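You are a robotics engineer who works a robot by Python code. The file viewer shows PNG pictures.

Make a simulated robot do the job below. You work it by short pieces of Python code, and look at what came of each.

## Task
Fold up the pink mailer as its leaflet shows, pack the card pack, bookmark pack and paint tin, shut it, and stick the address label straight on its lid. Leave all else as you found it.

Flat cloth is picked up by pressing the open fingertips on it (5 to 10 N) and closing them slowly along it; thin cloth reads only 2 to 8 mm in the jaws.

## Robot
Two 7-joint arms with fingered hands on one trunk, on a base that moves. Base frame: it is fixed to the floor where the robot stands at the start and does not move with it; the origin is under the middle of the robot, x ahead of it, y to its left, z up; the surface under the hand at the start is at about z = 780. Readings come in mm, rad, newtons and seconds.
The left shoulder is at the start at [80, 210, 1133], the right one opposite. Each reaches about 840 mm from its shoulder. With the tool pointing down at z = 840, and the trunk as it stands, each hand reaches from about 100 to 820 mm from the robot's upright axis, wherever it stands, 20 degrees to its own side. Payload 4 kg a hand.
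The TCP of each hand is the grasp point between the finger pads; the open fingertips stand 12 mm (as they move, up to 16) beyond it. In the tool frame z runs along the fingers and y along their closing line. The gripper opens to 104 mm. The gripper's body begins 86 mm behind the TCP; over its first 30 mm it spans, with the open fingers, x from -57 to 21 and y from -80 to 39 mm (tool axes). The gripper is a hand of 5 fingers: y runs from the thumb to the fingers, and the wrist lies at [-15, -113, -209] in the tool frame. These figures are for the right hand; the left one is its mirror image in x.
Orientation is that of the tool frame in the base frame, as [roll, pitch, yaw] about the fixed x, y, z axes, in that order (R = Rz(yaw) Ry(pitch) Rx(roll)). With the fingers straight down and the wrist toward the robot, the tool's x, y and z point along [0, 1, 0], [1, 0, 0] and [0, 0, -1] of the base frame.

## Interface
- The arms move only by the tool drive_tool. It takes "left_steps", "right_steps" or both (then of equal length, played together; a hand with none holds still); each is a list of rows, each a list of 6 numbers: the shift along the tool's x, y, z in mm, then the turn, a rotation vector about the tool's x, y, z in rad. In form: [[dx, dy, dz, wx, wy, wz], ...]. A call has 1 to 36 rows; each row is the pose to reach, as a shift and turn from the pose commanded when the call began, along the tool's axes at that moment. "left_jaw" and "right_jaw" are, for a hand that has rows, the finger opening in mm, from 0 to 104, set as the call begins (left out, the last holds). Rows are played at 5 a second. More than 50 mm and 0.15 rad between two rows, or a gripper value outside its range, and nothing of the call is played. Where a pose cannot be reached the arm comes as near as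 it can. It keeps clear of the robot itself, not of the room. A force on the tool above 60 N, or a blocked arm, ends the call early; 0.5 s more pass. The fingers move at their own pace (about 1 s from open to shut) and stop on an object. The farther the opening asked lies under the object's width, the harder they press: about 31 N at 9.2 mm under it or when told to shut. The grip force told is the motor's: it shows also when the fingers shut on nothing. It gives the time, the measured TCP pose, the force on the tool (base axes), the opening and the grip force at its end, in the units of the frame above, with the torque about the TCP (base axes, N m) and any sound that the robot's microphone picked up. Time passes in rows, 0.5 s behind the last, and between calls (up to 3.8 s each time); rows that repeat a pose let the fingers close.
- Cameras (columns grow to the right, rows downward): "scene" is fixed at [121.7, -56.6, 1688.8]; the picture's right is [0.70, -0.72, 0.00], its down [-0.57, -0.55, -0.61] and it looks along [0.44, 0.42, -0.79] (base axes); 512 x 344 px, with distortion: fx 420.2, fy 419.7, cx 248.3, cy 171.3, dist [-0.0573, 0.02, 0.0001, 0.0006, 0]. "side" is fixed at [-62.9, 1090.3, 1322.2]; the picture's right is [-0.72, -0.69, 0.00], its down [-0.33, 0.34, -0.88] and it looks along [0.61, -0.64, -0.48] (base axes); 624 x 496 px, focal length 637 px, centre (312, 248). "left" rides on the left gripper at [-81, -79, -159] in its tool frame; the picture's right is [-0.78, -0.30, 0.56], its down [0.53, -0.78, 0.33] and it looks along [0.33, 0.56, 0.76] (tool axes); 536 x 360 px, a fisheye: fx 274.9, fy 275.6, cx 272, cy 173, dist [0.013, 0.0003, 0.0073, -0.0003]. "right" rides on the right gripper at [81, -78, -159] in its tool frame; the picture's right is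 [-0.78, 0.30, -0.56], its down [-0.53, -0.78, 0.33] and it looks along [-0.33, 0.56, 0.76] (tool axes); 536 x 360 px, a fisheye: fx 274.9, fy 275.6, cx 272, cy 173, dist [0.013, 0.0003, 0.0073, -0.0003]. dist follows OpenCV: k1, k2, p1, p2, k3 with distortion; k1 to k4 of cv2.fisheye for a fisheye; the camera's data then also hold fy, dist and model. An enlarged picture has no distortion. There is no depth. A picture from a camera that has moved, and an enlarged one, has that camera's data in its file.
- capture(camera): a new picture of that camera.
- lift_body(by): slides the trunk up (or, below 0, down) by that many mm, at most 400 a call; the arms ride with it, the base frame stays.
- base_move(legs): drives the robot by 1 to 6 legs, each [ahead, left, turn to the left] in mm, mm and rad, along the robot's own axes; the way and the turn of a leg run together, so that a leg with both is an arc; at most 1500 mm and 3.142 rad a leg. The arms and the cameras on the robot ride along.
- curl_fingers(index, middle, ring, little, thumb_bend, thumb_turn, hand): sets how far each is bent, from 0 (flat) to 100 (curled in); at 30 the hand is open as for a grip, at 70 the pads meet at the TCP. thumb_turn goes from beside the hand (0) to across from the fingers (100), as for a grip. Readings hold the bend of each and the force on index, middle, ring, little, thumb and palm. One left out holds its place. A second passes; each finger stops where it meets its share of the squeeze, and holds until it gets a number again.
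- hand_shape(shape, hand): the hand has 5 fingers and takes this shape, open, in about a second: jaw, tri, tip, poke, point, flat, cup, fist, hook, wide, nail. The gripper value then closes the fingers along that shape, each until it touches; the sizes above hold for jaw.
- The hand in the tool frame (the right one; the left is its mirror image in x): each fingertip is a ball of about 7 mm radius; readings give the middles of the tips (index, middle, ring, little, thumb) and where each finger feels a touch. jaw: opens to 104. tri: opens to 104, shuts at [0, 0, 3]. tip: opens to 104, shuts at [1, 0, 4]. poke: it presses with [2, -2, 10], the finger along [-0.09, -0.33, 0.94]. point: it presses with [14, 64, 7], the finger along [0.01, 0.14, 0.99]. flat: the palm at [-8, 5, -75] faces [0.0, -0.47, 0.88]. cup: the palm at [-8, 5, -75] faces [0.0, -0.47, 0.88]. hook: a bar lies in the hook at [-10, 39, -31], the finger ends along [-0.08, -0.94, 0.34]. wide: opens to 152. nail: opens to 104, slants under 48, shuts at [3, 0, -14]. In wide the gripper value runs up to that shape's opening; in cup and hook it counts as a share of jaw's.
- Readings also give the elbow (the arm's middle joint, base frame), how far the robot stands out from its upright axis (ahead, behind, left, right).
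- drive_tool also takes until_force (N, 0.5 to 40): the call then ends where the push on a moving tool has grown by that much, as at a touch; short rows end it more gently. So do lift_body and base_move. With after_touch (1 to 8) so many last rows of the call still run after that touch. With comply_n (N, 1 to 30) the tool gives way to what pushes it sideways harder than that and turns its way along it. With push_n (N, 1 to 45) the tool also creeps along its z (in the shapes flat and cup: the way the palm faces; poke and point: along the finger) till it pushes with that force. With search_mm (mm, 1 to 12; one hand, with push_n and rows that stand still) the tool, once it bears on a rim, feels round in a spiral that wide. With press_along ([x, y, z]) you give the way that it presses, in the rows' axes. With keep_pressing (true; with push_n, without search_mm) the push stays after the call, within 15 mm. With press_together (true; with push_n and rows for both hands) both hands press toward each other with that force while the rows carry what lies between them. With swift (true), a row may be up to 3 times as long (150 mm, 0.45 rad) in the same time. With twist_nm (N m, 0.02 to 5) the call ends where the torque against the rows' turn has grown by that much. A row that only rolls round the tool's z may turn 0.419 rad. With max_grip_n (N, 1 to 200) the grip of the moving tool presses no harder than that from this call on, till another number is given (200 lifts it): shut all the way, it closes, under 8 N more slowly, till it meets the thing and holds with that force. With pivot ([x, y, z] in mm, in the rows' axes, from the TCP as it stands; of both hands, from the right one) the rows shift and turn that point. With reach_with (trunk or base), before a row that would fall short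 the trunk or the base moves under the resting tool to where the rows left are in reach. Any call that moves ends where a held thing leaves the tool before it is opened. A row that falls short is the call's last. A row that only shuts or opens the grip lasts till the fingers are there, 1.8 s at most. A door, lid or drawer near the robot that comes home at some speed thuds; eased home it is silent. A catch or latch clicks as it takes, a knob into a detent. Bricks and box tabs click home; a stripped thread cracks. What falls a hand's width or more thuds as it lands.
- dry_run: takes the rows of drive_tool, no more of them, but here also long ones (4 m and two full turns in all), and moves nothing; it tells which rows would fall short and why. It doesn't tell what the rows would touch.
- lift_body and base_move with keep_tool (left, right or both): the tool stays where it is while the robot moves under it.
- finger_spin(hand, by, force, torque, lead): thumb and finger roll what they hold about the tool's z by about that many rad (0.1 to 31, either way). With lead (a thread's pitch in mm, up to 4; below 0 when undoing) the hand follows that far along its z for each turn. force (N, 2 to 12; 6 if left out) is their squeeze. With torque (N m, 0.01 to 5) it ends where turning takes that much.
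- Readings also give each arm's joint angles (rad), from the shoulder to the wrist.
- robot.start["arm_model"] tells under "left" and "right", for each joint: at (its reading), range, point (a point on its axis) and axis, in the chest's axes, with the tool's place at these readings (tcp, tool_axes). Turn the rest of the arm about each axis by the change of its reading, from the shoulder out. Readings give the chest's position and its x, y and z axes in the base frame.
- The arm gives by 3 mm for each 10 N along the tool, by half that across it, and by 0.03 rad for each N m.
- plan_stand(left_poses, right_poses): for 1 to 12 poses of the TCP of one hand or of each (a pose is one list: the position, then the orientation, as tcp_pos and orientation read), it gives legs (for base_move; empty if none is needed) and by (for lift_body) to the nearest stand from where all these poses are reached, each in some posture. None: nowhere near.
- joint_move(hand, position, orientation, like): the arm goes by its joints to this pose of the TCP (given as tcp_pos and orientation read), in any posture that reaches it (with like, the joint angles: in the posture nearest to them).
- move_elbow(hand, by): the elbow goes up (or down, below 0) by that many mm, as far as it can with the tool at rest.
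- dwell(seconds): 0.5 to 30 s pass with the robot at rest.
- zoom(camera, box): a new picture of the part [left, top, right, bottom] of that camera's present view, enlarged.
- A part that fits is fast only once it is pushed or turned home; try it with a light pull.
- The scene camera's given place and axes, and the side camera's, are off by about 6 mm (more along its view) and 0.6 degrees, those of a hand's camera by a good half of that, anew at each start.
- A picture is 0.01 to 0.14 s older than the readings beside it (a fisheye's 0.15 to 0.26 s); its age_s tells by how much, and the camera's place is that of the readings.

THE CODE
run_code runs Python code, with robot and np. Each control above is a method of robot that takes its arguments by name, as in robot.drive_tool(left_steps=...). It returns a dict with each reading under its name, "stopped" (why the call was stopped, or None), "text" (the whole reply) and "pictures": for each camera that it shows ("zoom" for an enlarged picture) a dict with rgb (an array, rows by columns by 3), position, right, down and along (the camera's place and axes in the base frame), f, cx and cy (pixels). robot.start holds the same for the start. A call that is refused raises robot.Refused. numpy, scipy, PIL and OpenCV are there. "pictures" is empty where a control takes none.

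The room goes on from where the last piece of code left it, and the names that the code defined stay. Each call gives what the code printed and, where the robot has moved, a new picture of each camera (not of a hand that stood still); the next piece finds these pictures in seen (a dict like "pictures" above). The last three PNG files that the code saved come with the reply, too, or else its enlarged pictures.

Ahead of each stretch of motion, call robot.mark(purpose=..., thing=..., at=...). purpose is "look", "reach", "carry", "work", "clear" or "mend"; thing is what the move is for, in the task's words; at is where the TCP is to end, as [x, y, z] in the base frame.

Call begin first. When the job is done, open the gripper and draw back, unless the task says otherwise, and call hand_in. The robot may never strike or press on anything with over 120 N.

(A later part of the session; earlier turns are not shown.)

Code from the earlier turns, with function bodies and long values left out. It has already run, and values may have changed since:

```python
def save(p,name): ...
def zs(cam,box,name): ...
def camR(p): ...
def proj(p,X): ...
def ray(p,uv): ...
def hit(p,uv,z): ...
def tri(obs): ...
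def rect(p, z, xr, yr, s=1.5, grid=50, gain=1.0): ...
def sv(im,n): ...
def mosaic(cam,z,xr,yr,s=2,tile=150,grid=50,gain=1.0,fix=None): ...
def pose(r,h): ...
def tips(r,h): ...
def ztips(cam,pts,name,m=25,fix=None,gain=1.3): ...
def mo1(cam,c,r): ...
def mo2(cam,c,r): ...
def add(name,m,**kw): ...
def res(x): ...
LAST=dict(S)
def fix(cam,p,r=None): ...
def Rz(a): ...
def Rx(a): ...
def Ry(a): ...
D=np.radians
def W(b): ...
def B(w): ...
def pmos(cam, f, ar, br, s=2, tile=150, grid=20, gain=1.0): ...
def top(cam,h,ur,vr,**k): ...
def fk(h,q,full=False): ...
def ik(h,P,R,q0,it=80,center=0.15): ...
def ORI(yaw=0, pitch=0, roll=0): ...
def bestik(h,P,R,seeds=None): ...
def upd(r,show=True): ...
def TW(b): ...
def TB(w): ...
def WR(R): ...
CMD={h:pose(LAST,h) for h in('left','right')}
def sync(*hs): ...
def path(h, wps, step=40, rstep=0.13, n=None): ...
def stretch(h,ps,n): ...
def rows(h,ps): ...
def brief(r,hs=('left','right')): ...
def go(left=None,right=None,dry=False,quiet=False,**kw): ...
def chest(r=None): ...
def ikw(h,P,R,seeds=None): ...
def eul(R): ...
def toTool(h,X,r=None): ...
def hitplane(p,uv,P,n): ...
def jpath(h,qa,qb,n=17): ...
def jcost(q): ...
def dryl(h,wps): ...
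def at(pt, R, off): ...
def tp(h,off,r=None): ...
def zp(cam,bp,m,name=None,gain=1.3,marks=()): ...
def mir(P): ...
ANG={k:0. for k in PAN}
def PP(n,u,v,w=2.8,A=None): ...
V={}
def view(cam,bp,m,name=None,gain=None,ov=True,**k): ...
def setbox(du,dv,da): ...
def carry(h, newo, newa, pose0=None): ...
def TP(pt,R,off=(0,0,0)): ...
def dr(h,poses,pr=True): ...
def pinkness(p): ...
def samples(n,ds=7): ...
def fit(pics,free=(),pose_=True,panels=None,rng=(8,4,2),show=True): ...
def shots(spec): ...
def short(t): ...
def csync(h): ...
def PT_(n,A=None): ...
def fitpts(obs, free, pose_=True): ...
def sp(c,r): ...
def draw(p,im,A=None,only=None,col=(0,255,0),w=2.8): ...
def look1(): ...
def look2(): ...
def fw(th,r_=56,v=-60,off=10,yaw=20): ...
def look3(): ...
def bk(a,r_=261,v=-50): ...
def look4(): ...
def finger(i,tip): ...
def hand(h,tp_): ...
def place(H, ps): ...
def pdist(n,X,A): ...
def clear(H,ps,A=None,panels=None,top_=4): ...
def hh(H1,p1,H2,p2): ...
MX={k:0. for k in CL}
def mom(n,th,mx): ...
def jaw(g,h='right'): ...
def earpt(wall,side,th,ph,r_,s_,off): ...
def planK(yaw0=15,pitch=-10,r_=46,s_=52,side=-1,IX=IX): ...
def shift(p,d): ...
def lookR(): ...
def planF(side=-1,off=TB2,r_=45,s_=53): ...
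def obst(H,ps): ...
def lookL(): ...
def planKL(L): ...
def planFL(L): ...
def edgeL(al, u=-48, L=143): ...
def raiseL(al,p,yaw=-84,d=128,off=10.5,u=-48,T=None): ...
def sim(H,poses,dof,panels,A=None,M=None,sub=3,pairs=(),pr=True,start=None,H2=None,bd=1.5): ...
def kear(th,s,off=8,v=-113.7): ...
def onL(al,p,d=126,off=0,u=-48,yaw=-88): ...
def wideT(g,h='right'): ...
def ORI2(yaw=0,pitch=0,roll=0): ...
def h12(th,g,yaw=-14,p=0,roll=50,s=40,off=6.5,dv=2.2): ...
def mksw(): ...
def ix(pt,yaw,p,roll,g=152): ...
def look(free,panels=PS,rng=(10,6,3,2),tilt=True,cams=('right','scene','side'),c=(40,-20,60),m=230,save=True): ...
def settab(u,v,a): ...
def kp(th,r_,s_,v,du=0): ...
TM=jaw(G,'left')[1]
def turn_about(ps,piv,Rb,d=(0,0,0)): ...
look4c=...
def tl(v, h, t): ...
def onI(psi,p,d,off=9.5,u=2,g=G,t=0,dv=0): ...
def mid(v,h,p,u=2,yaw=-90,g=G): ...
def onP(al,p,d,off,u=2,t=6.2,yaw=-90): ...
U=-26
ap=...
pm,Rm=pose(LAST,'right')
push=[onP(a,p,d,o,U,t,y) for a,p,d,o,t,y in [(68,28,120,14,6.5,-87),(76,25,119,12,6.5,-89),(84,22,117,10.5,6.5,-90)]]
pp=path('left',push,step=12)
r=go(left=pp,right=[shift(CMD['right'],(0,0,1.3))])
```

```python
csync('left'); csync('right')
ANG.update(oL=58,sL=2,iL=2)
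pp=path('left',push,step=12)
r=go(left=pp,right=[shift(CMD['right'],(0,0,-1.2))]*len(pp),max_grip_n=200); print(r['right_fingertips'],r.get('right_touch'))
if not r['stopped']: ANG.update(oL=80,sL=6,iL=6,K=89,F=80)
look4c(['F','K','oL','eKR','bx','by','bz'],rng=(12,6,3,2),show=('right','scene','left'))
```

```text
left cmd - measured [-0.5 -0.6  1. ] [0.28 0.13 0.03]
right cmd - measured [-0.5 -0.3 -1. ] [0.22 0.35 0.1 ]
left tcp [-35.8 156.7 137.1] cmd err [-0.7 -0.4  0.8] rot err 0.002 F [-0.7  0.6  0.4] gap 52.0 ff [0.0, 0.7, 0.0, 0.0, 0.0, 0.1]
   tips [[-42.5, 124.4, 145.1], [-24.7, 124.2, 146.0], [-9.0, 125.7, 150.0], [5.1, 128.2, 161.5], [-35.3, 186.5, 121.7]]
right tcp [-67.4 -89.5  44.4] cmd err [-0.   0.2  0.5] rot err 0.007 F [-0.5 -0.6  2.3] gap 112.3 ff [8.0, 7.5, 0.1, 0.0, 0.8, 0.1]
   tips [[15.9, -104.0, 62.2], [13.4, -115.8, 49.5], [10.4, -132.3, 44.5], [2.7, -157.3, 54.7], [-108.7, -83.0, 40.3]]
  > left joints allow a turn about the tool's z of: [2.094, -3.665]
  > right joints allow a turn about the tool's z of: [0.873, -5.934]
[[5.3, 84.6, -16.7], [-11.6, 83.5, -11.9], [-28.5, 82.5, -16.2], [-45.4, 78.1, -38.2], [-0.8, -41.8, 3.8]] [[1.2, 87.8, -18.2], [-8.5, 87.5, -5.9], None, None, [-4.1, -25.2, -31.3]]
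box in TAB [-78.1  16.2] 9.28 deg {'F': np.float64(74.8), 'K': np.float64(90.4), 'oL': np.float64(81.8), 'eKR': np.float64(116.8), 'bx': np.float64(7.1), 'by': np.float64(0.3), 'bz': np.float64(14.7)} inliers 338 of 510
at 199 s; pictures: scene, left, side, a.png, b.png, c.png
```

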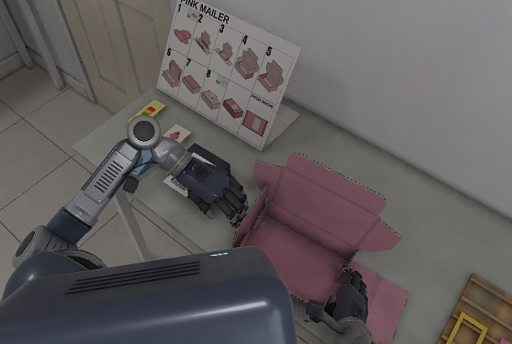

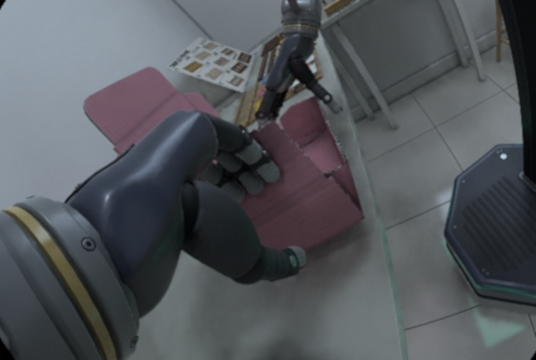

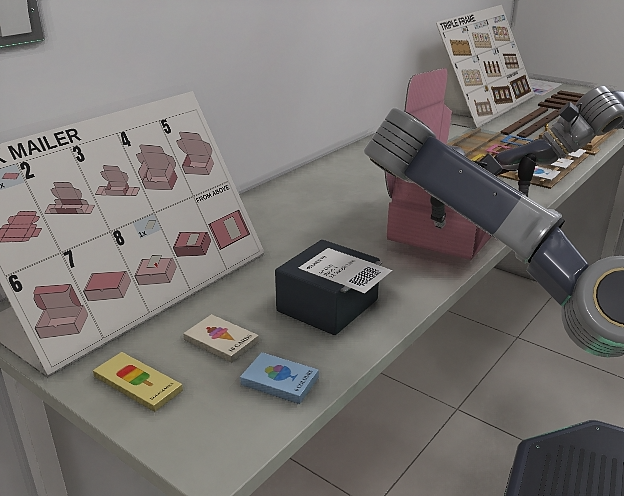

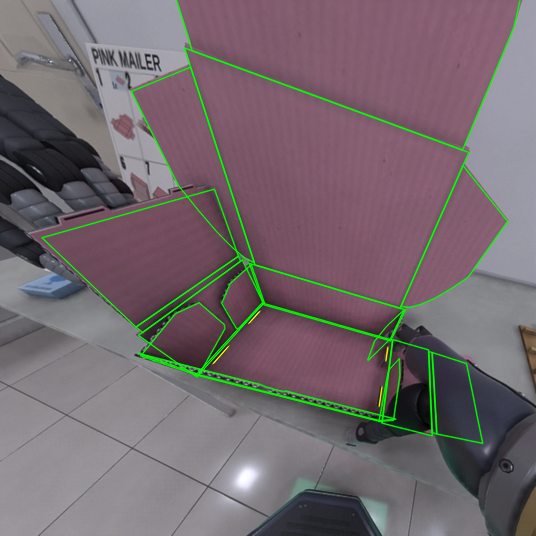

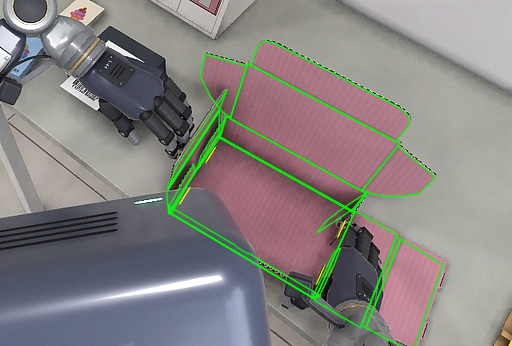

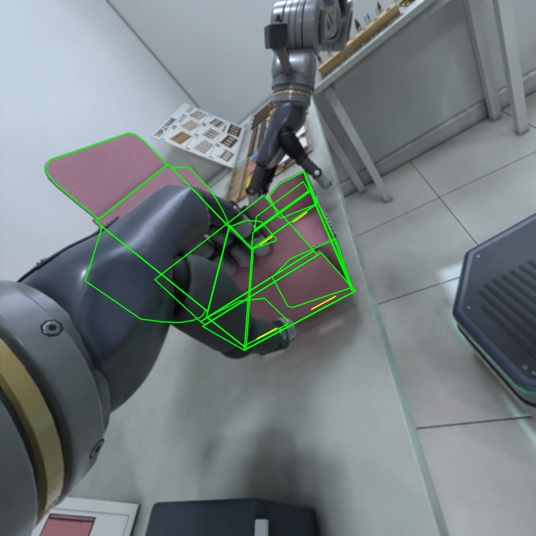

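```python
robot.mark(purpose='work',thing='front wall of the pink mailer',at=pose(LAST,'right')[0].round().tolist())
r=upd(robot.curl_fingers(thumb_bend=63,thumb_turn=100,hand='right')); print(r['right_fingertips'][4],r['right_bend'],r['right_finger forces'],r['right_grasp_force'],r['stopped'])
r=upd(robot.dwell(seconds=1.0)); print(r['right_fingertips'][4],r['right_bend'],r['right_finger forces'],r['right_grasp_force'],r.get('right_touch'))
ANG.update(eKR=100)
look4c(['F','K','oL','bx','by','bz'],rng=(12,6,3,2),show=('right',))
```

```text
[-0.3, -63.4, 0.2] [12.0, 16.0, 13.0, 0.0, 27.0, 99.0] [8.1, 7.5, 0.0, 0.0, 0.0, 0.1] 7.5 None
[-1.1, -62.7, -0.1] [12.0, 16.0, 13.0, 0.0, 29.0, 99.0] [8.2, 7.5, 0.0, 0.1, 0.0, 0.1] 7.1 [[0.7, 88.4, -18.2], [-8.4, 87.8, -5.7], None, None, None]
box in TAB [-77.1  15.2] 9.35 deg {'F': np.float64(72.0), 'K': np.float64(90.2), 'oL': np.float64(81.6), 'bx': np.float64(6.8), 'by': np.float64(-0.1), 'bz': np.float64(14.2)} inliers 362 of 518
at 201 s; pictures: scene, right, side, a.png
```

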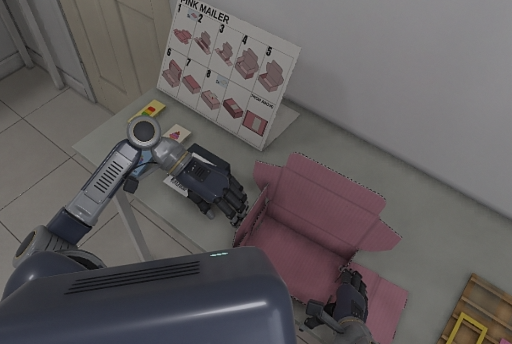

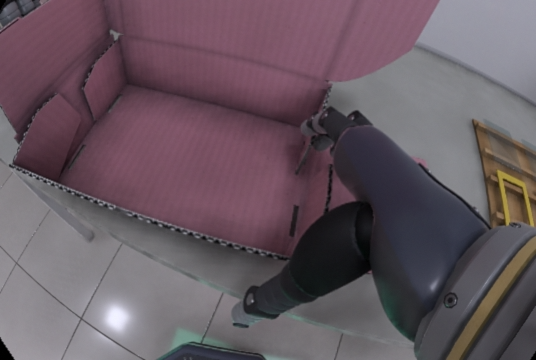

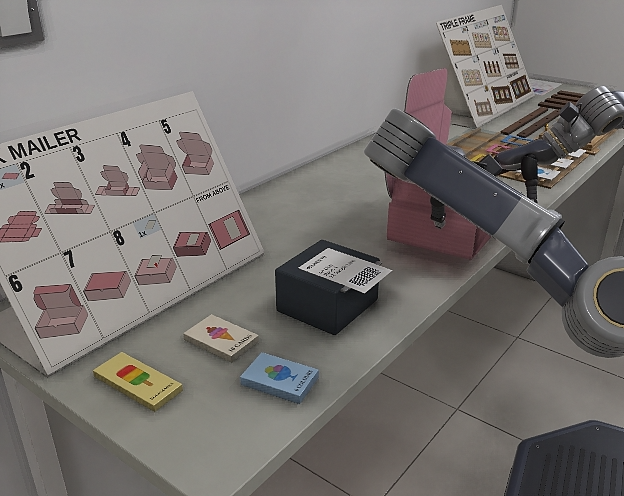

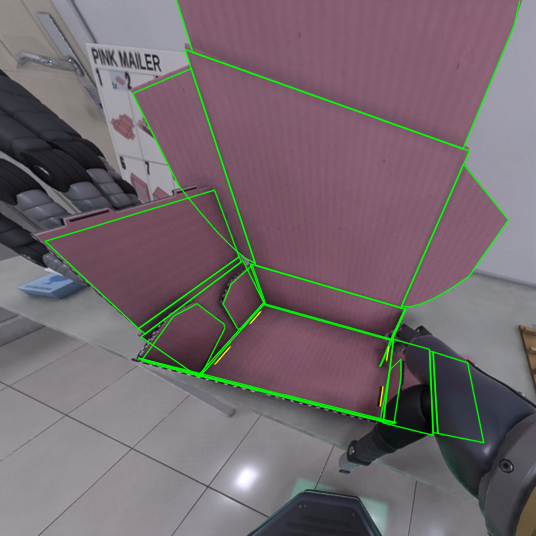

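```python
r=upd(robot.curl_fingers(thumb_bend=64,hand='right')); print(r['right_fingertips'][4],r['right_bend'],r['right_finger forces'],r['right_grasp_force'],r['stopped'],r.get('right_touch'))
look4c(['F','K','oL','bx','by','bz'],rng=(12,6,3,2),show=('right',))
```

```text
[2.8, -33.1, 6.3] [11.0, 16.0, 13.0, 0.0, 33.0, 100.0] [7.9, 7.4, 0.0, 0.0, 0.8, 0.0] 7.8 None [[1.0, 87.7, -17.6], [-7.6, 87.6, -6.2], None, None, [-0.4, -21.6, -30.0]]
box in TAB [-77.   15.7] 9.27 deg {'F': np.float64(77.2), 'K': np.float64(90.0), 'oL': np.float64(82.2), 'bx': np.float64(6.9), 'by': np.float64(-0.3), 'bz': np.float64(14.0)} inliers 351 of 505
at 203 s; pictures: scene, right, side, a.png
```

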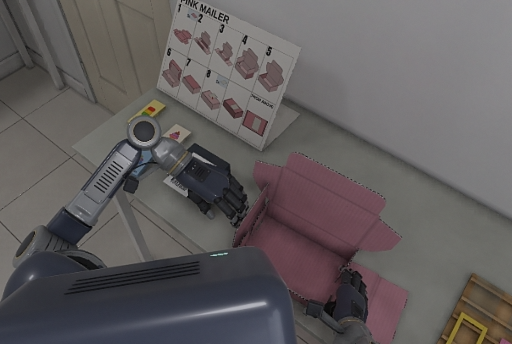

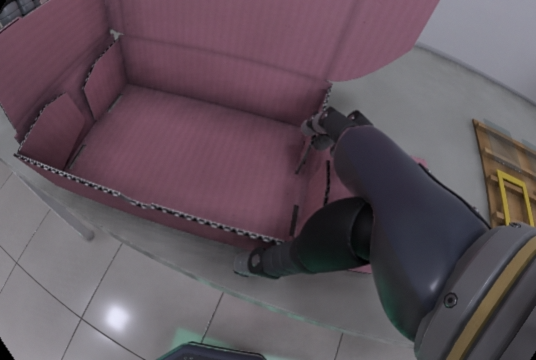

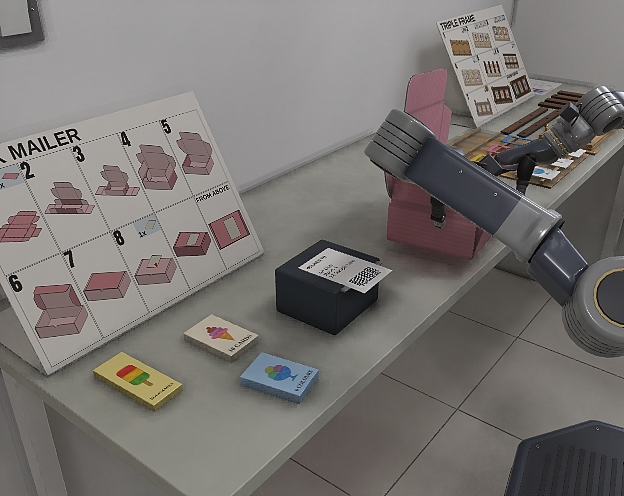

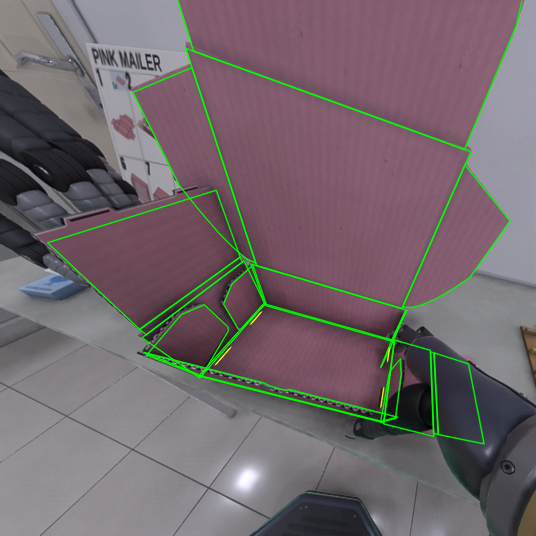

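```python
roll1=[onI(ps,p,d,u=U,t=t) for ps,p,d,t in [(8,21,46,6.5),(20,19,47,4.8),(32,16,47,2.2),(44,13,46,0),(58,9,45,0)]]
print([B(p[0]+p[1]@TM).round().tolist() for p in roll1])
pp=path('left',roll1,step=9)
robot.mark(purpose='work',thing='left inner wall of the pink mailer',at=pp[-1][0].round().tolist())
r=go(left=pp); brief(r,['right']); print(r['right_fingertips'][4],r.get('left_touch'))
ANG.update(oL=91,sL=35,iL=22,bx=0,bz=0)
look4c(['F','K','oL','sL','iL','eFL','bx','by','bz'],rng=(12,6,3,2),show=('right','scene','left'))
```

```text
[[-26.0, 104.0, 149.0], [-26.0, 96.0, 142.0], [-26.0, 92.0, 129.0], [-26.0, 87.0, 115.0], [-26.0, 78.0, 106.0]]
left tcp [-36.2 111.9 106. ] cmd err [0.8 0.4 1.7] rot err 0.004 F [0.1 2.  4.5] gap 52.4 ff [3.3, 0.4, 0.1, 0.0, 0.1, 0.0]
   tips [[-42.9, 80.7, 107.3], [-25.4, 77.3, 108.1], [-9.2, 78.9, 111.6], [4.9, 78.9, 123.3], [-36.0, 144.4, 97.7]]
  > left joints allow a turn about the tool's z of: [2.443, -2.094]
right tcp [-67.2 -88.3  44.3] cmd err [0.9 0.6 0.4] rot err 0.007 F [ 0.9 -0.8  2.1] gap 103.1 ff [7.9, 8.9, 0.0, 0.1, 0.7, 0.0]
   tips [[18.1, -104.0, 61.8], [13.5, -116.8, 48.4], [10.6, -131.1, 44.1], [3.0, -156.1, 54.3], [-94.7, -74.9, 43.0]]
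  > left joints allow a turn about the tool's z of: [2.443, -2.094]
[7.9, -29.0, 6.1] [[-10.3, 33.8, 11.3], [9.0, 39.3, 7.9], None, None, None]
box in TAB [-74.6  -0.3] 8.47 deg {'F': np.float64(80.6), 'K': np.float64(90.7), 'oL': np.float64(65.0), 'sL': np.float64(79.3), 'iL': np.float64(27.1), 'eFL': np.float64(65.9), 'bx': np.float64(0.0), 'by': np.float64(0.5), 'bz': np.float64(0.6)} inliers 391 of 610
at 205 s; pictures: scene, left, side, a.png, b.png, c.png
```

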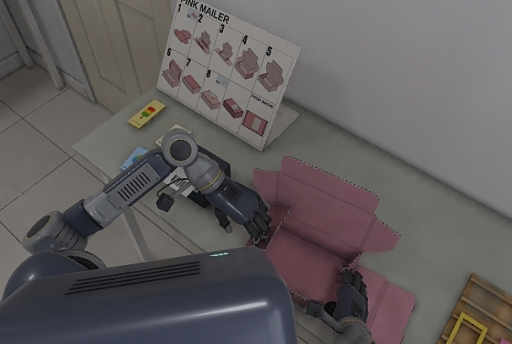

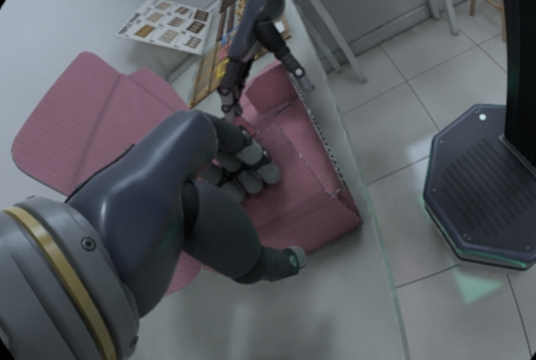

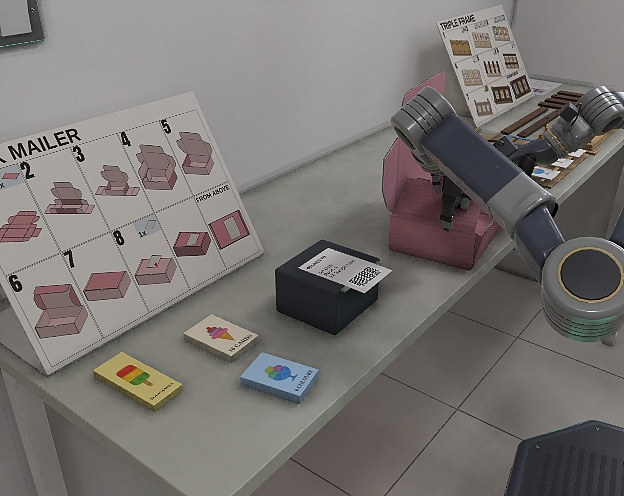

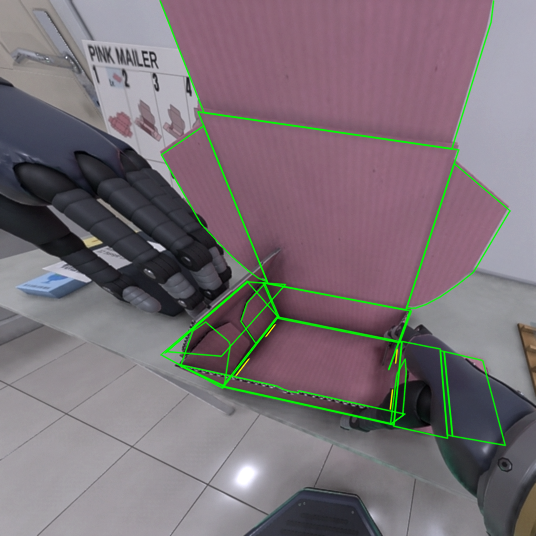

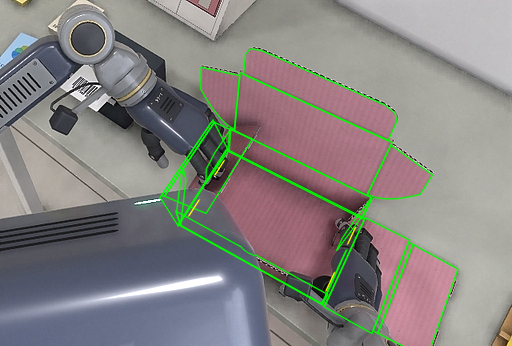

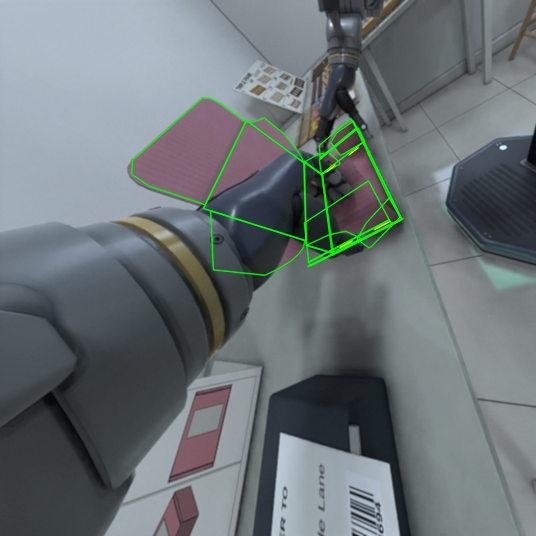

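```python
ANG.update(oL=90,sL=26,iL=17,eFL=90,eKL=90,bx=0,by=0,bz=0); brief(LAST,['left'])
view('right',(0,95,85),95); view('side',(-10,100,70),110); view('scene',(10,90,80),110); view('left',(-50,95,70),90)
pics=[V[k] for k in ('right','scene','side','left')]
fit(pics,free=['oL','sL','iL'],pose_=False,panels=['oL','iL'],rng=(5,3,2))
for k,n in zip(['right','side','left'],'abc'): sv(draw(V[k],V[k]['im'].copy()),n+'.png')
```

```text
left tcp [-37.9 127.5 106. ] cmd err [0.8 0.4 1.7] rot err 0.004 F [0.1 2.  4.5] gap 52.4 ff [3.3, 0.4, 0.1, 0.0, 0.1, 0.0]
   tips [[-44.1, 96.2, 107.3], [-26.5, 93.1, 108.1], [-10.3, 94.9, 111.6], [3.7, 95.1, 123.3], [-38.1, 160.0, 97.7]]
  > left joints allow a turn about the tool's z of: [2.443, -2.094]
box in TAB [-74.6  -0.3] 8.47 deg {'oL': np.float64(89.2), 'sL': np.float64(34.9), 'iL': np.float64(10.5)} inliers 96 of 117
at 205 s; pictures: a.png, b.png, c.png
```

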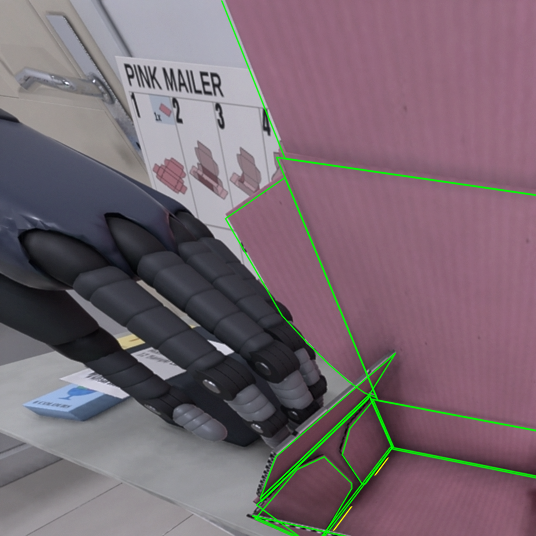

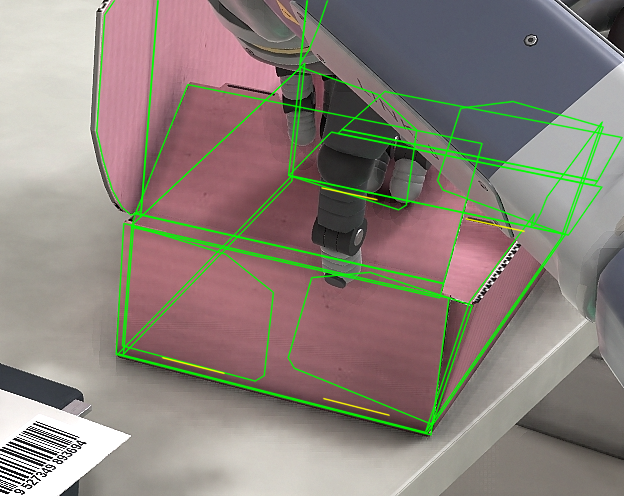

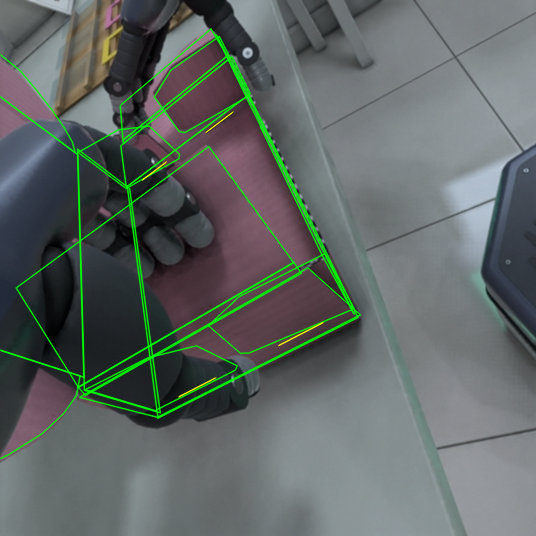

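```python
G=45; HLg=hand('left',jaw(G,'left')); TM=jaw(G,'left')[1]
def onI(psi,p,d,off=10,u=2,g=None,t=0,dv=0):
    g=G if g is None else g
    s=D(psi); k=min(psi,90); hv,hh_=117-6.6*np.sin(D(k)),70.1+6.6*np.cos(D(k))
    v,h=tl(hv-d*np.sin(s)+off*np.cos(s),hh_+d*np.cos(s)+off*np.sin(s),t)
    return mid(v+dv,h,p,u,g=g)
U=-26.5
roll2=[onI(ps,p,d,off=9.3,u=U) for ps,p,d in [(58,7,39),(72,4,39.5),(86,2,40),(100,0,40),(114,0,40)]]
MX.update(sL=35,iL=14)
A,M,log=sim(HLg,roll2,['oL','sL','iL'],['oL','sL','iL'])
pp=path('left',roll2,step=8)
r=go(left=pp,left_jaw=G); brief(r,['right']); print(r['right_fingertips'][4],r.get('left_touch'))
ANG.update(oL=88,sL=80,iL=30)
look4c(['F','K','bx','by','bz'],rng=(8,4,2),show=(),panels=['F','K','lid','tuck','dL','dR','oR','iR','eFR']); brief(LAST,['left'])
view('right',(0,95,65),85); view('side',(-10,100,60),110); view('scene',(10,90,60),110); view('left',(-50,95,60),90)
pics=[V[k] for k in ('right','scene','side','left')]
fit(pics,free=['oL','sL','iL'],pose_=False,panels=['oL','iL'],rng=(6,3,2))
for k,n in zip(['right','side','left'],'abc'): sv(draw(V[k],V[k]['im'].copy()),n+'.png')
```

```text
{'oL': 91, 'sL': 43, 'iL': 14} [('iL', 'mid3', [-26.0, 230.0], -0.4)] [(27.9, 'eFL', 'th3')] (130.6, 'disp', 'th2')
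{'oL': 91, 'sL': 57, 'iL': 14} [('iL', 'mid3', [-27.0, 230.0], -0.4)] [(18.9, 'eFL', 'th3')] (136.2, 'disp', 'th2')
{'oL': 91, 'sL': 71, 'iL': 15} [('iL', 'mid3', [-27.0, 231.0], -0.4)] [(10.0, 'eFL', 'th3')] (139.3, 'disp', 'th2')
{'oL': 91, 'sL': 84, 'iL': 15} [('iL', 'mid3', [-26.0, 231.0], -0.4)] [(5.5, 'eFL', 'th3')] (140.3, 'disp', 'th2')
{'oL': 87, 'sL': 99, 'iL': 15} [('oL', 'th3', [-38.0, 179.0], -0.1), ('iL', 'mid3', [-26.0, 235.0], -0.4)] [(6.0, 'eFL', 'th3')] (138.8, 'disp', 'th2')
STOPPED: stopped in row 10 (right hand): the held thing left the tool; the commanded pose is now the measured one
left tcp [-38.6  98.2  78.3] cmd err [-1.1 -1.4 12. ] rot err 0.019 F [ 1.8 -0.   3. ] gap 44.4 ff [0.0, 2.3, 0.0, 0.1, 0.1, 0.0]
   tips [[-44.7, 68.1, 74.0], [-27.4, 68.8, 75.1], [-12.0, 68.2, 77.4], [3.0, 66.8, 91.1], [-39.2, 129.6, 74.4]]
  > left joints allow a turn about the tool's z of: [2.618, -1.92]
  > stopped in row 10 (right hand): the held thing left the tool; the commanded pose is now the measured one
right tcp [-67.6 -72.6  44.9] cmd err [-0.6  1.1  1. ] rot err 0.014 F [0.5 1.1 1.9] gap 100.1 ff [7.0, 5.9, 0.1, 0.0, 0.0, 0.0]
   tips [[19.8, -87.3, 63.9], [11.0, -95.6, 51.3], [11.4, -113.1, 45.2], [4.5, -138.4, 55.3], [-89.7, -52.1, 51.2]]
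  > left joints allow a turn about the tool's z of: [2.618, -1.92]
  > stopped in row 10 (right hand): the held thing left the tool; the commanded pose is now the measured one
[19.1, -23.9, 3.7] [None, [7.8, 27.0, 11.2], None, None, None]
box in TAB [-74.8  -6.2] 8.16 deg {'F': np.float64(83.6), 'K': np.float64(90.8), 'bx': np.float64(-0.1), 'by': np.float64(0.5), 'bz': np.float64(2.7)} inliers 292 of 417
left tcp [-38.1 103.9  78.3] cmd err [0. 0. 0.] rot err 0.000 F [ 1.8 -0.   3. ] gap 44.4 ff [0.0, 2.3, 0.0, 0.1, 0.1, 0.0]
   tips [[-44.1, 73.7, 74.0], [-26.8, 74.5, 75.1], [-11.3, 74.0, 77.4], [3.7, 72.6, 91.1], [-38.9, 135.2, 74.4]]
  > left joints allow a turn about the tool's z of: [2.618, -1.92]
  > stopped in row 10 (right hand): the held thing left the tool; the commanded pose is now the measured one
box in TAB [-74.8  -6.2] 8.16 deg {'oL': np.float64(90.8), 'sL': np.float64(66.3), 'iL': np.float64(40.4)} inliers 58 of 97
at 208 s; pictures: scene, left, side, a.png, b.png, c.png
```

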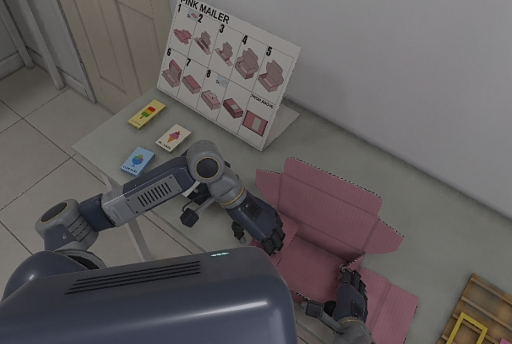

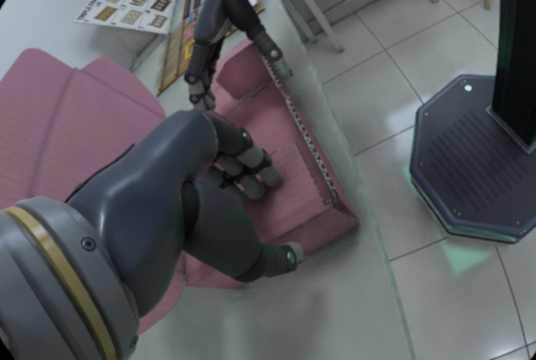

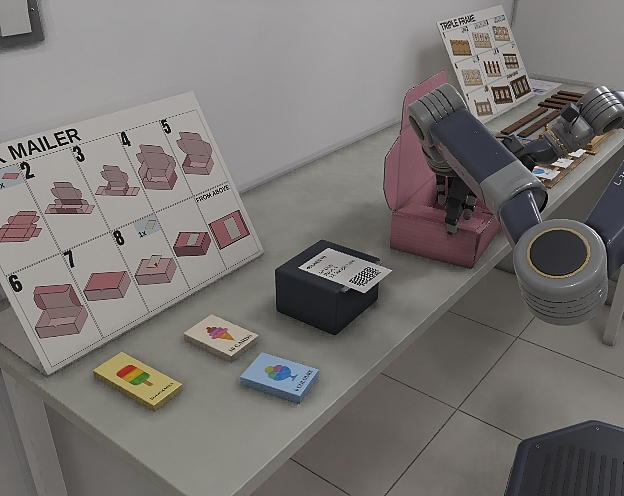

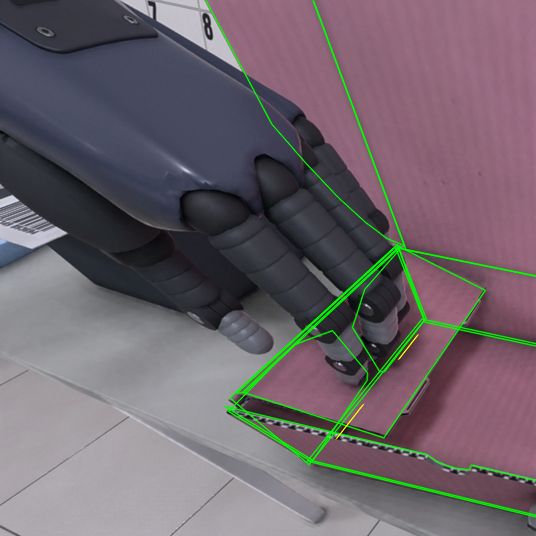

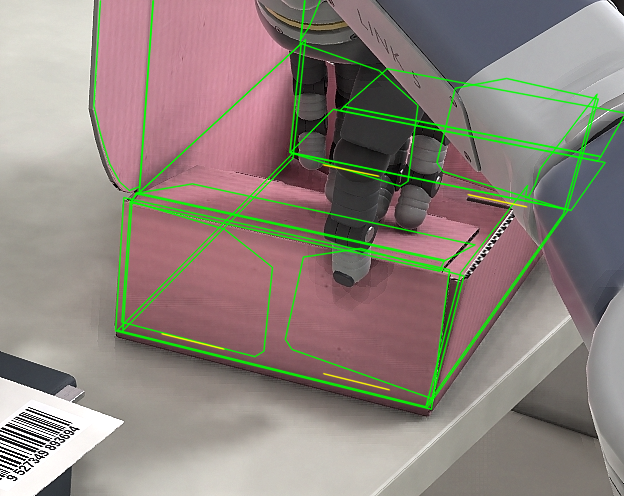

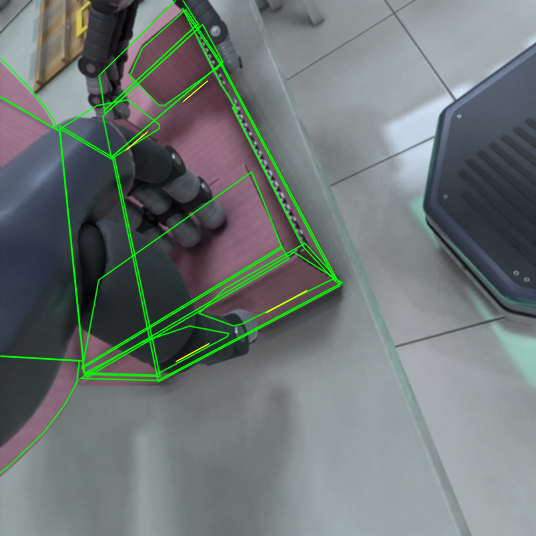

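```python
ANG.update(bx=0,by=0,bz=0,F=87,oL=90,sL=75,iL=26)
for k in ('right','scene','side','left'): view(k,(0,30,40),{'left':170,'right':170}.get(k,220))
pics=[V[k] for k in ('right','scene','side','left')]
fit(pics,free=['F','K','oL','sL','iL'],panels=['F','K','lid','tuck','dL','dR','oR','iR','oL','iL'],rng=(5,3,2))
csync('left'); brief(LAST,['left'])
for k,n in zip(['right','side','left'],'abc'): sv(draw(V[k],V[k]['im'].copy()),n+'.png')
```

```text
box in TAB [-73.7  -6.8] 8.43 deg {'F': np.float64(84.5), 'K': np.float64(90.1), 'oL': np.float64(87.1), 'sL': np.float64(68.4), 'iL': np.float64(34.1)} inliers 309 of 454
left cmd - measured [ 1.1 -0.4  1.1] [ 0.2  -0.36 -0.01]
left tcp [-38.5 104.8  78.3] cmd err [-1.1  0.4 -1.1] rot err 0.007 F [ 1.8 -0.   3. ] gap 44.4 ff [0.0, 2.3, 0.0, 0.1, 0.1, 0.0]
   tips [[-44.7, 74.6, 74.0], [-27.4, 75.4, 75.1], [-11.9, 74.8, 77.4], [3.1, 73.4, 91.1], [-39.2, 136.1, 74.4]]
  > left joints allow a turn about the tool's z of: [2.618, -1.92]
  > stopped in row 10 (right hand): the held thing left the tool; the commanded pose is now the measured one
at 208 s; pictures: scene, side, a.png, b.png, c.png
```

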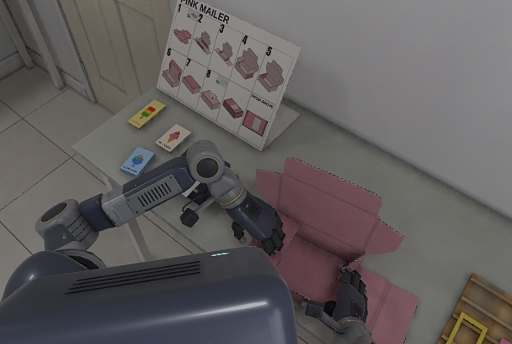

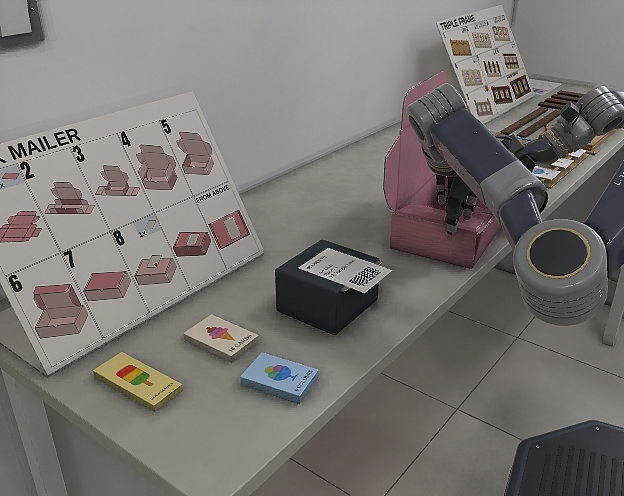

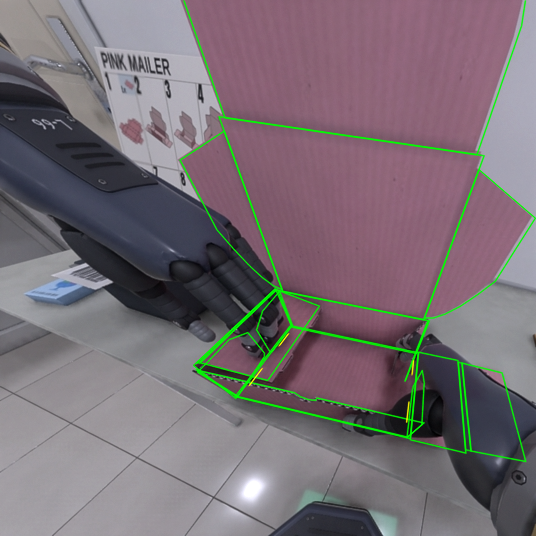

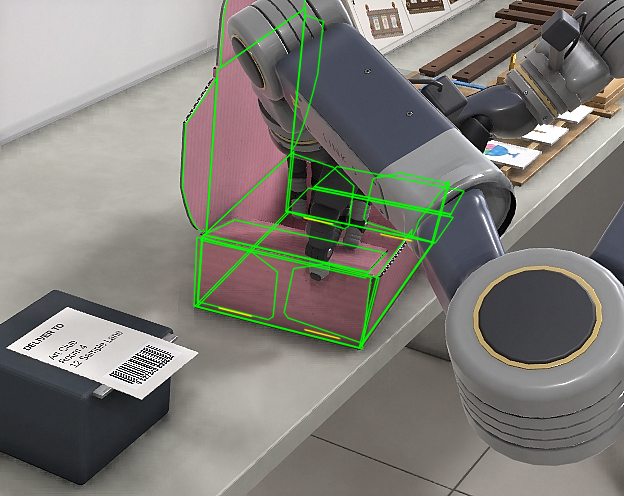

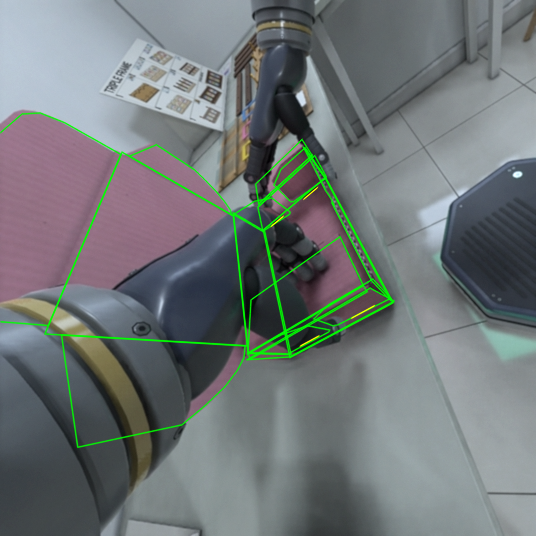

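```python
def LP(v,h,u=-38,p=0): return (W((u,v,h)),WR(ORI(-90,p)))
pp=path('left',[LP(102,69),LP(101.5,60),LP(102.5,50)],step=6)
r=go(left=pp,left_jaw=38,max_grip_n=22)
if not r['stopped']:
    pp=path('left',[LP(105,44),LP(108,38)],step=4); pp+=[pp[-1]]
    r=go(left=pp,left_jaw=22); print(r.get('left_touch'))
ANG.update(oL=86,sL=85,iL=70)
view('right',(0,95,45),85,'a.png',ov=False); view('side',(-10,100,50),110,'b.png',ov=False); view('left',(-50,100,50),80,'c.png',ov=False)
```

```text
left tcp [-38.8 100.6  49.5] cmd err [-0.8 -1.9 -0.5] rot err 0.009 F [ 0.6 -2.   2.9] gap 37.8 ff [0.8, 2.3, 0.0, 0.0, 0.0, 0.0]
   tips [[-44.9, 74.6, 46.0], [-29.0, 72.5, 44.9], [-11.3, 73.5, 48.6], [3.2, 71.2, 62.0], [-38.7, 127.6, 45.5]]
  > left joints allow a turn about the tool's z of: [2.618, -2.094]
left tcp [-38.9 107.8  39. ] cmd err [-0.9 -0.2  1. ] rot err 0.006 F [ 0.1 -3.3  3.1] gap 27.7 ff [2.7, 2.5, 0.1, 0.0, 1.4, 0.1]
   tips [[-45.8, 86.0, 36.2], [-28.2, 84.7, 34.7], [-11.6, 84.8, 38.6], [3.2, 88.6, 50.7], [-39.3, 119.8, 38.2]]
  > left joints allow a turn about the tool's z of: [2.618, -2.269]
[[-5.9, 16.5, 4.7], [11.4, 17.9, 5.9], None, None, [-1.3, -5.5, 1.0]]
at 211 s; pictures: scene, left, side, a.png, b.png, c.png
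```

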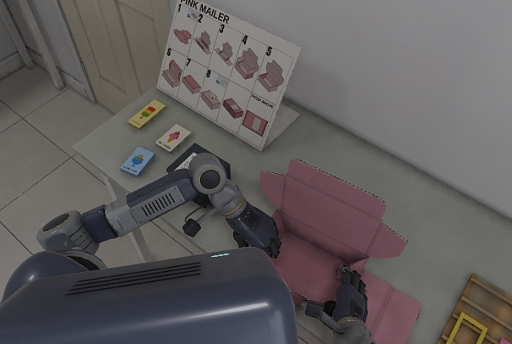

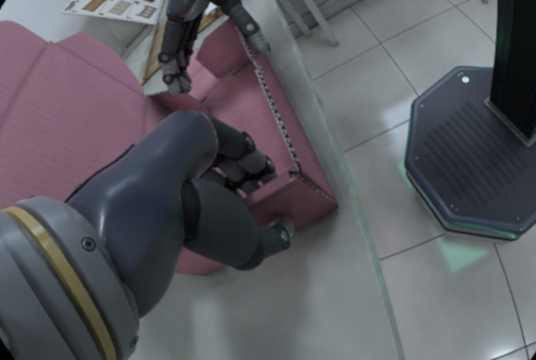

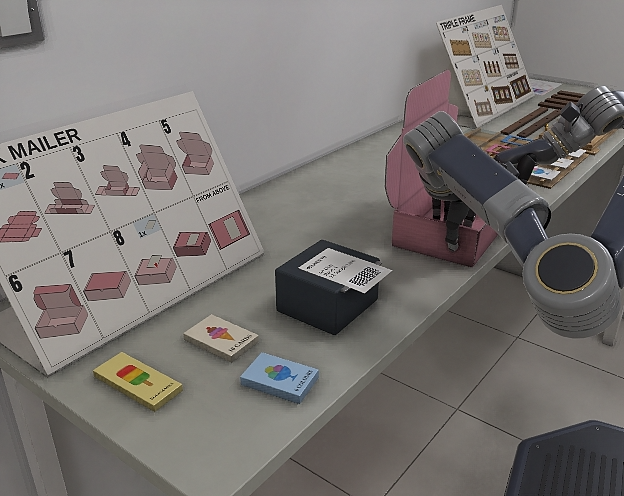

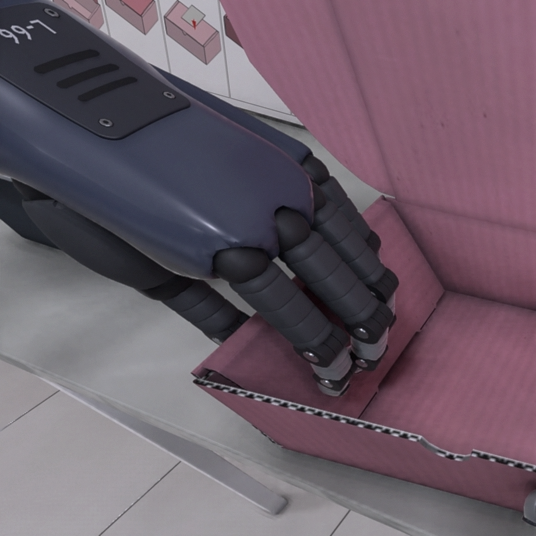

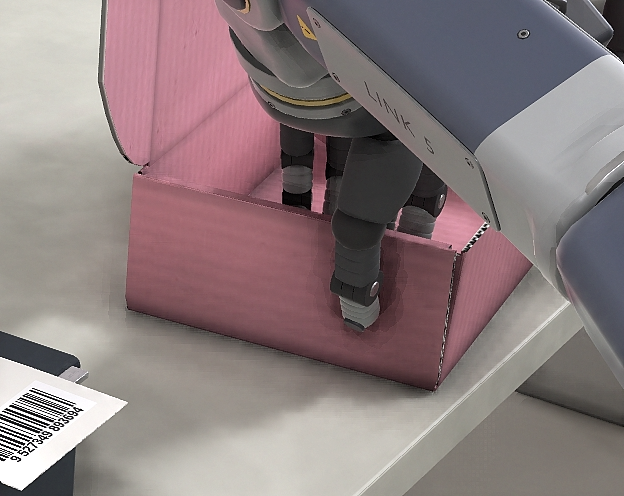

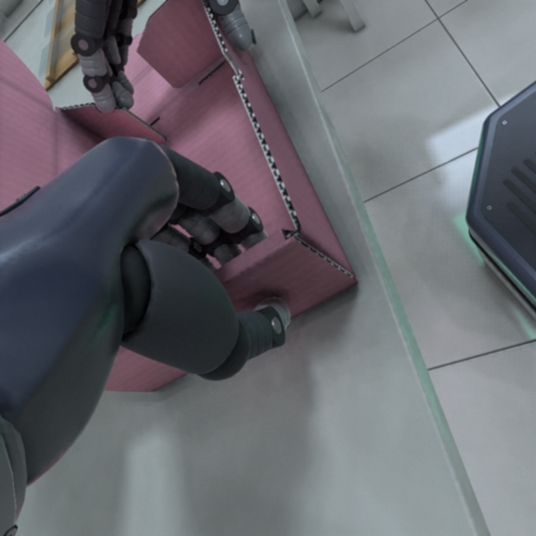

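```python
pp=path('left',[LP(108,35)],step=2); pp+=[pp[-1]]*4
r=go(left=pp,left_jaw=0,max_grip_n=22); print(r.get('left_touch')); print([l for l in r['text'].split('\n') if 'sound' in l or 'click' in l or 'heard' in l])
view('right',(0,95,35),85,'a.png',ov=False); view('side',(-10,100,50),110,'b.png',ov=False); view('left',(-50,100,50),80,'c.png',ov=False)
```

```text
left tcp [-37.8 109.3  37.4] cmd err [0.2 1.3 2.4] rot err 0.010 F [-0.7 -0.3 10.5] gap 23.8 ff [11.2, 6.6, 1.6, 0.1, 16.4, 0.0]
   tips [[-43.9, 88.7, 33.5], [-27.0, 88.2, 34.2], [-11.2, 87.7, 37.1], [4.0, 89.9, 49.5], [-39.5, 120.2, 36.5]]
  > left joints allow a turn about the tool's z of: [2.618, -2.269]
[[-5.9, 16.0, 4.9], [11.3, 17.3, 4.8], [26.8, 15.6, 0.8], None, [-1.6, -6.1, 0.8]]
[]
at 213 s; pictures: scene, left, side, a.png, b.png, c.png
```

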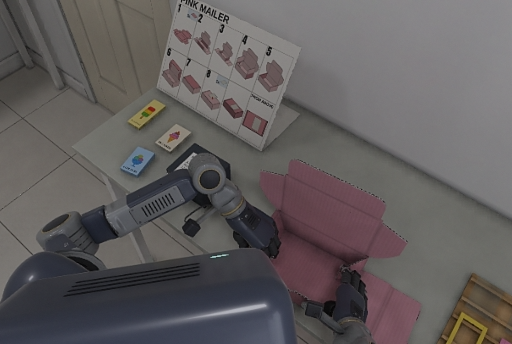

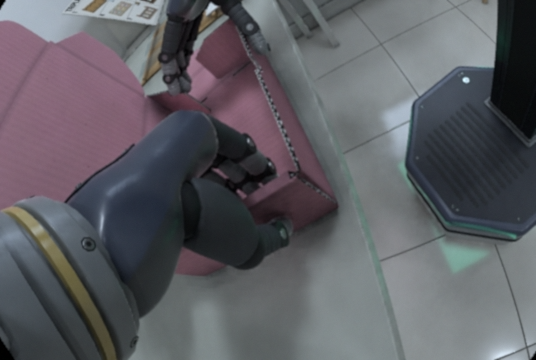

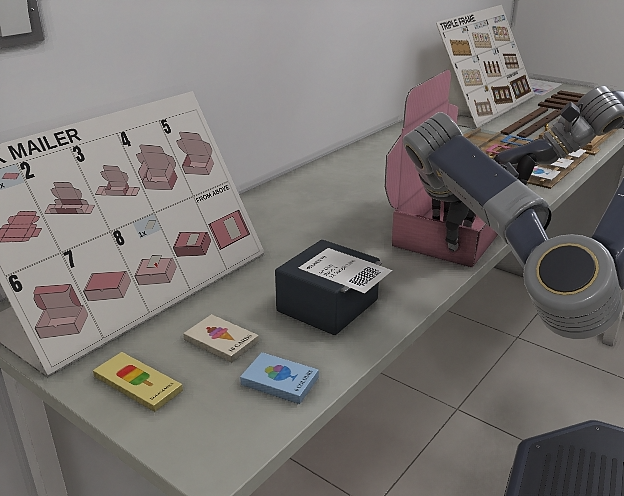

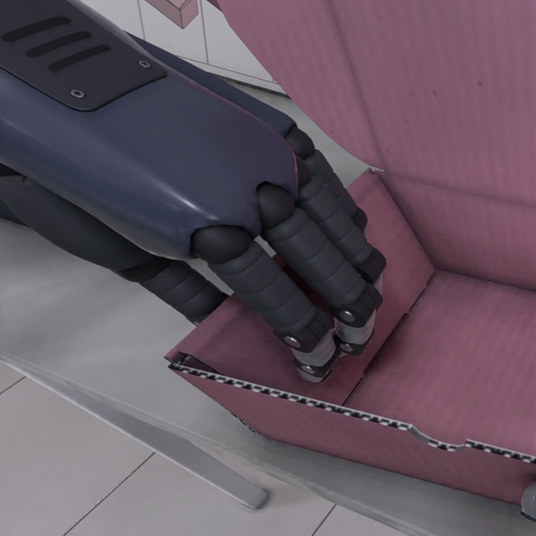

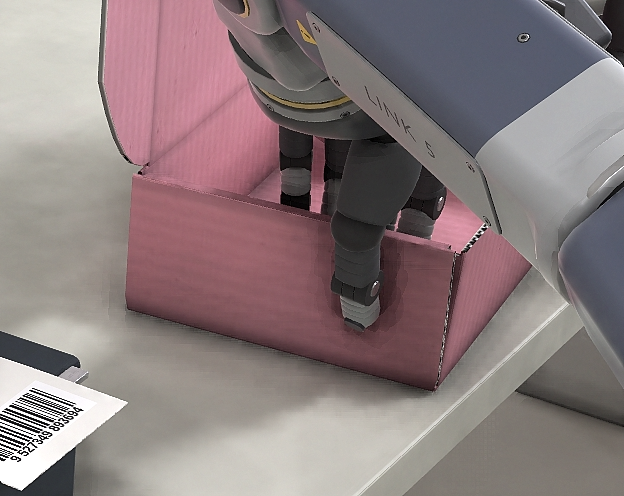

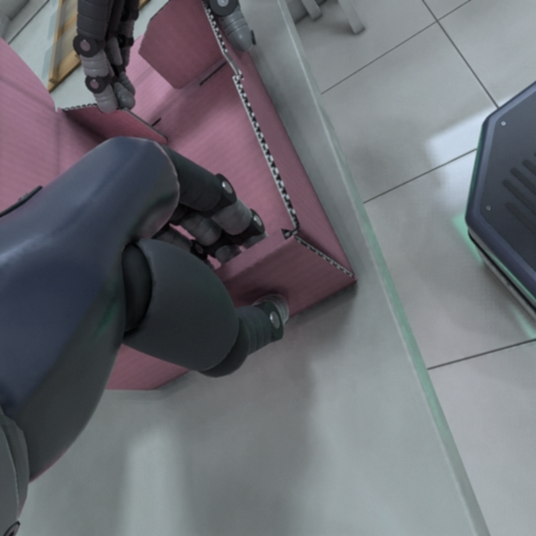

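```python
pp=path('left',[LP(108.5,38,p=3),LP(109,38.5,p=8)],step=2,rstep=0.05); pp+=[pp[-1]]*3
r=go(left=pp,max_grip_n=30); print(r.get('left_touch'))
view('right',(0,95,35),85,'a.png',ov=False); view('side',(-10,100,50),110,'b.png',ov=False)
```

```text
left tcp [-38.6 108.6  38.6] cmd err [-0.6 -0.4  0.1] rot err 0.008 F [-0.6  1.3 -0.4] gap 14.8 ff [11.8, 5.3, 1.1, 4.1, 23.5, 0.1]
   tips [[-45.0, 94.9, 37.6], [-28.6, 93.0, 37.9], [-11.4, 93.1, 41.8], [3.2, 93.2, 53.0], [-39.9, 112.6, 37.4]]
  > left joints allow a turn about the tool's z of: [2.443, -2.269]
[[-5.3, 9.4, 1.9], [9.6, 9.9, 2.3], [27.0, 10.2, -2.0], [42.6, 12.0, -13.3], [-1.2, 1.3, 0.2]]
at 215 s; pictures: scene, left, side, a.png, b.png
```

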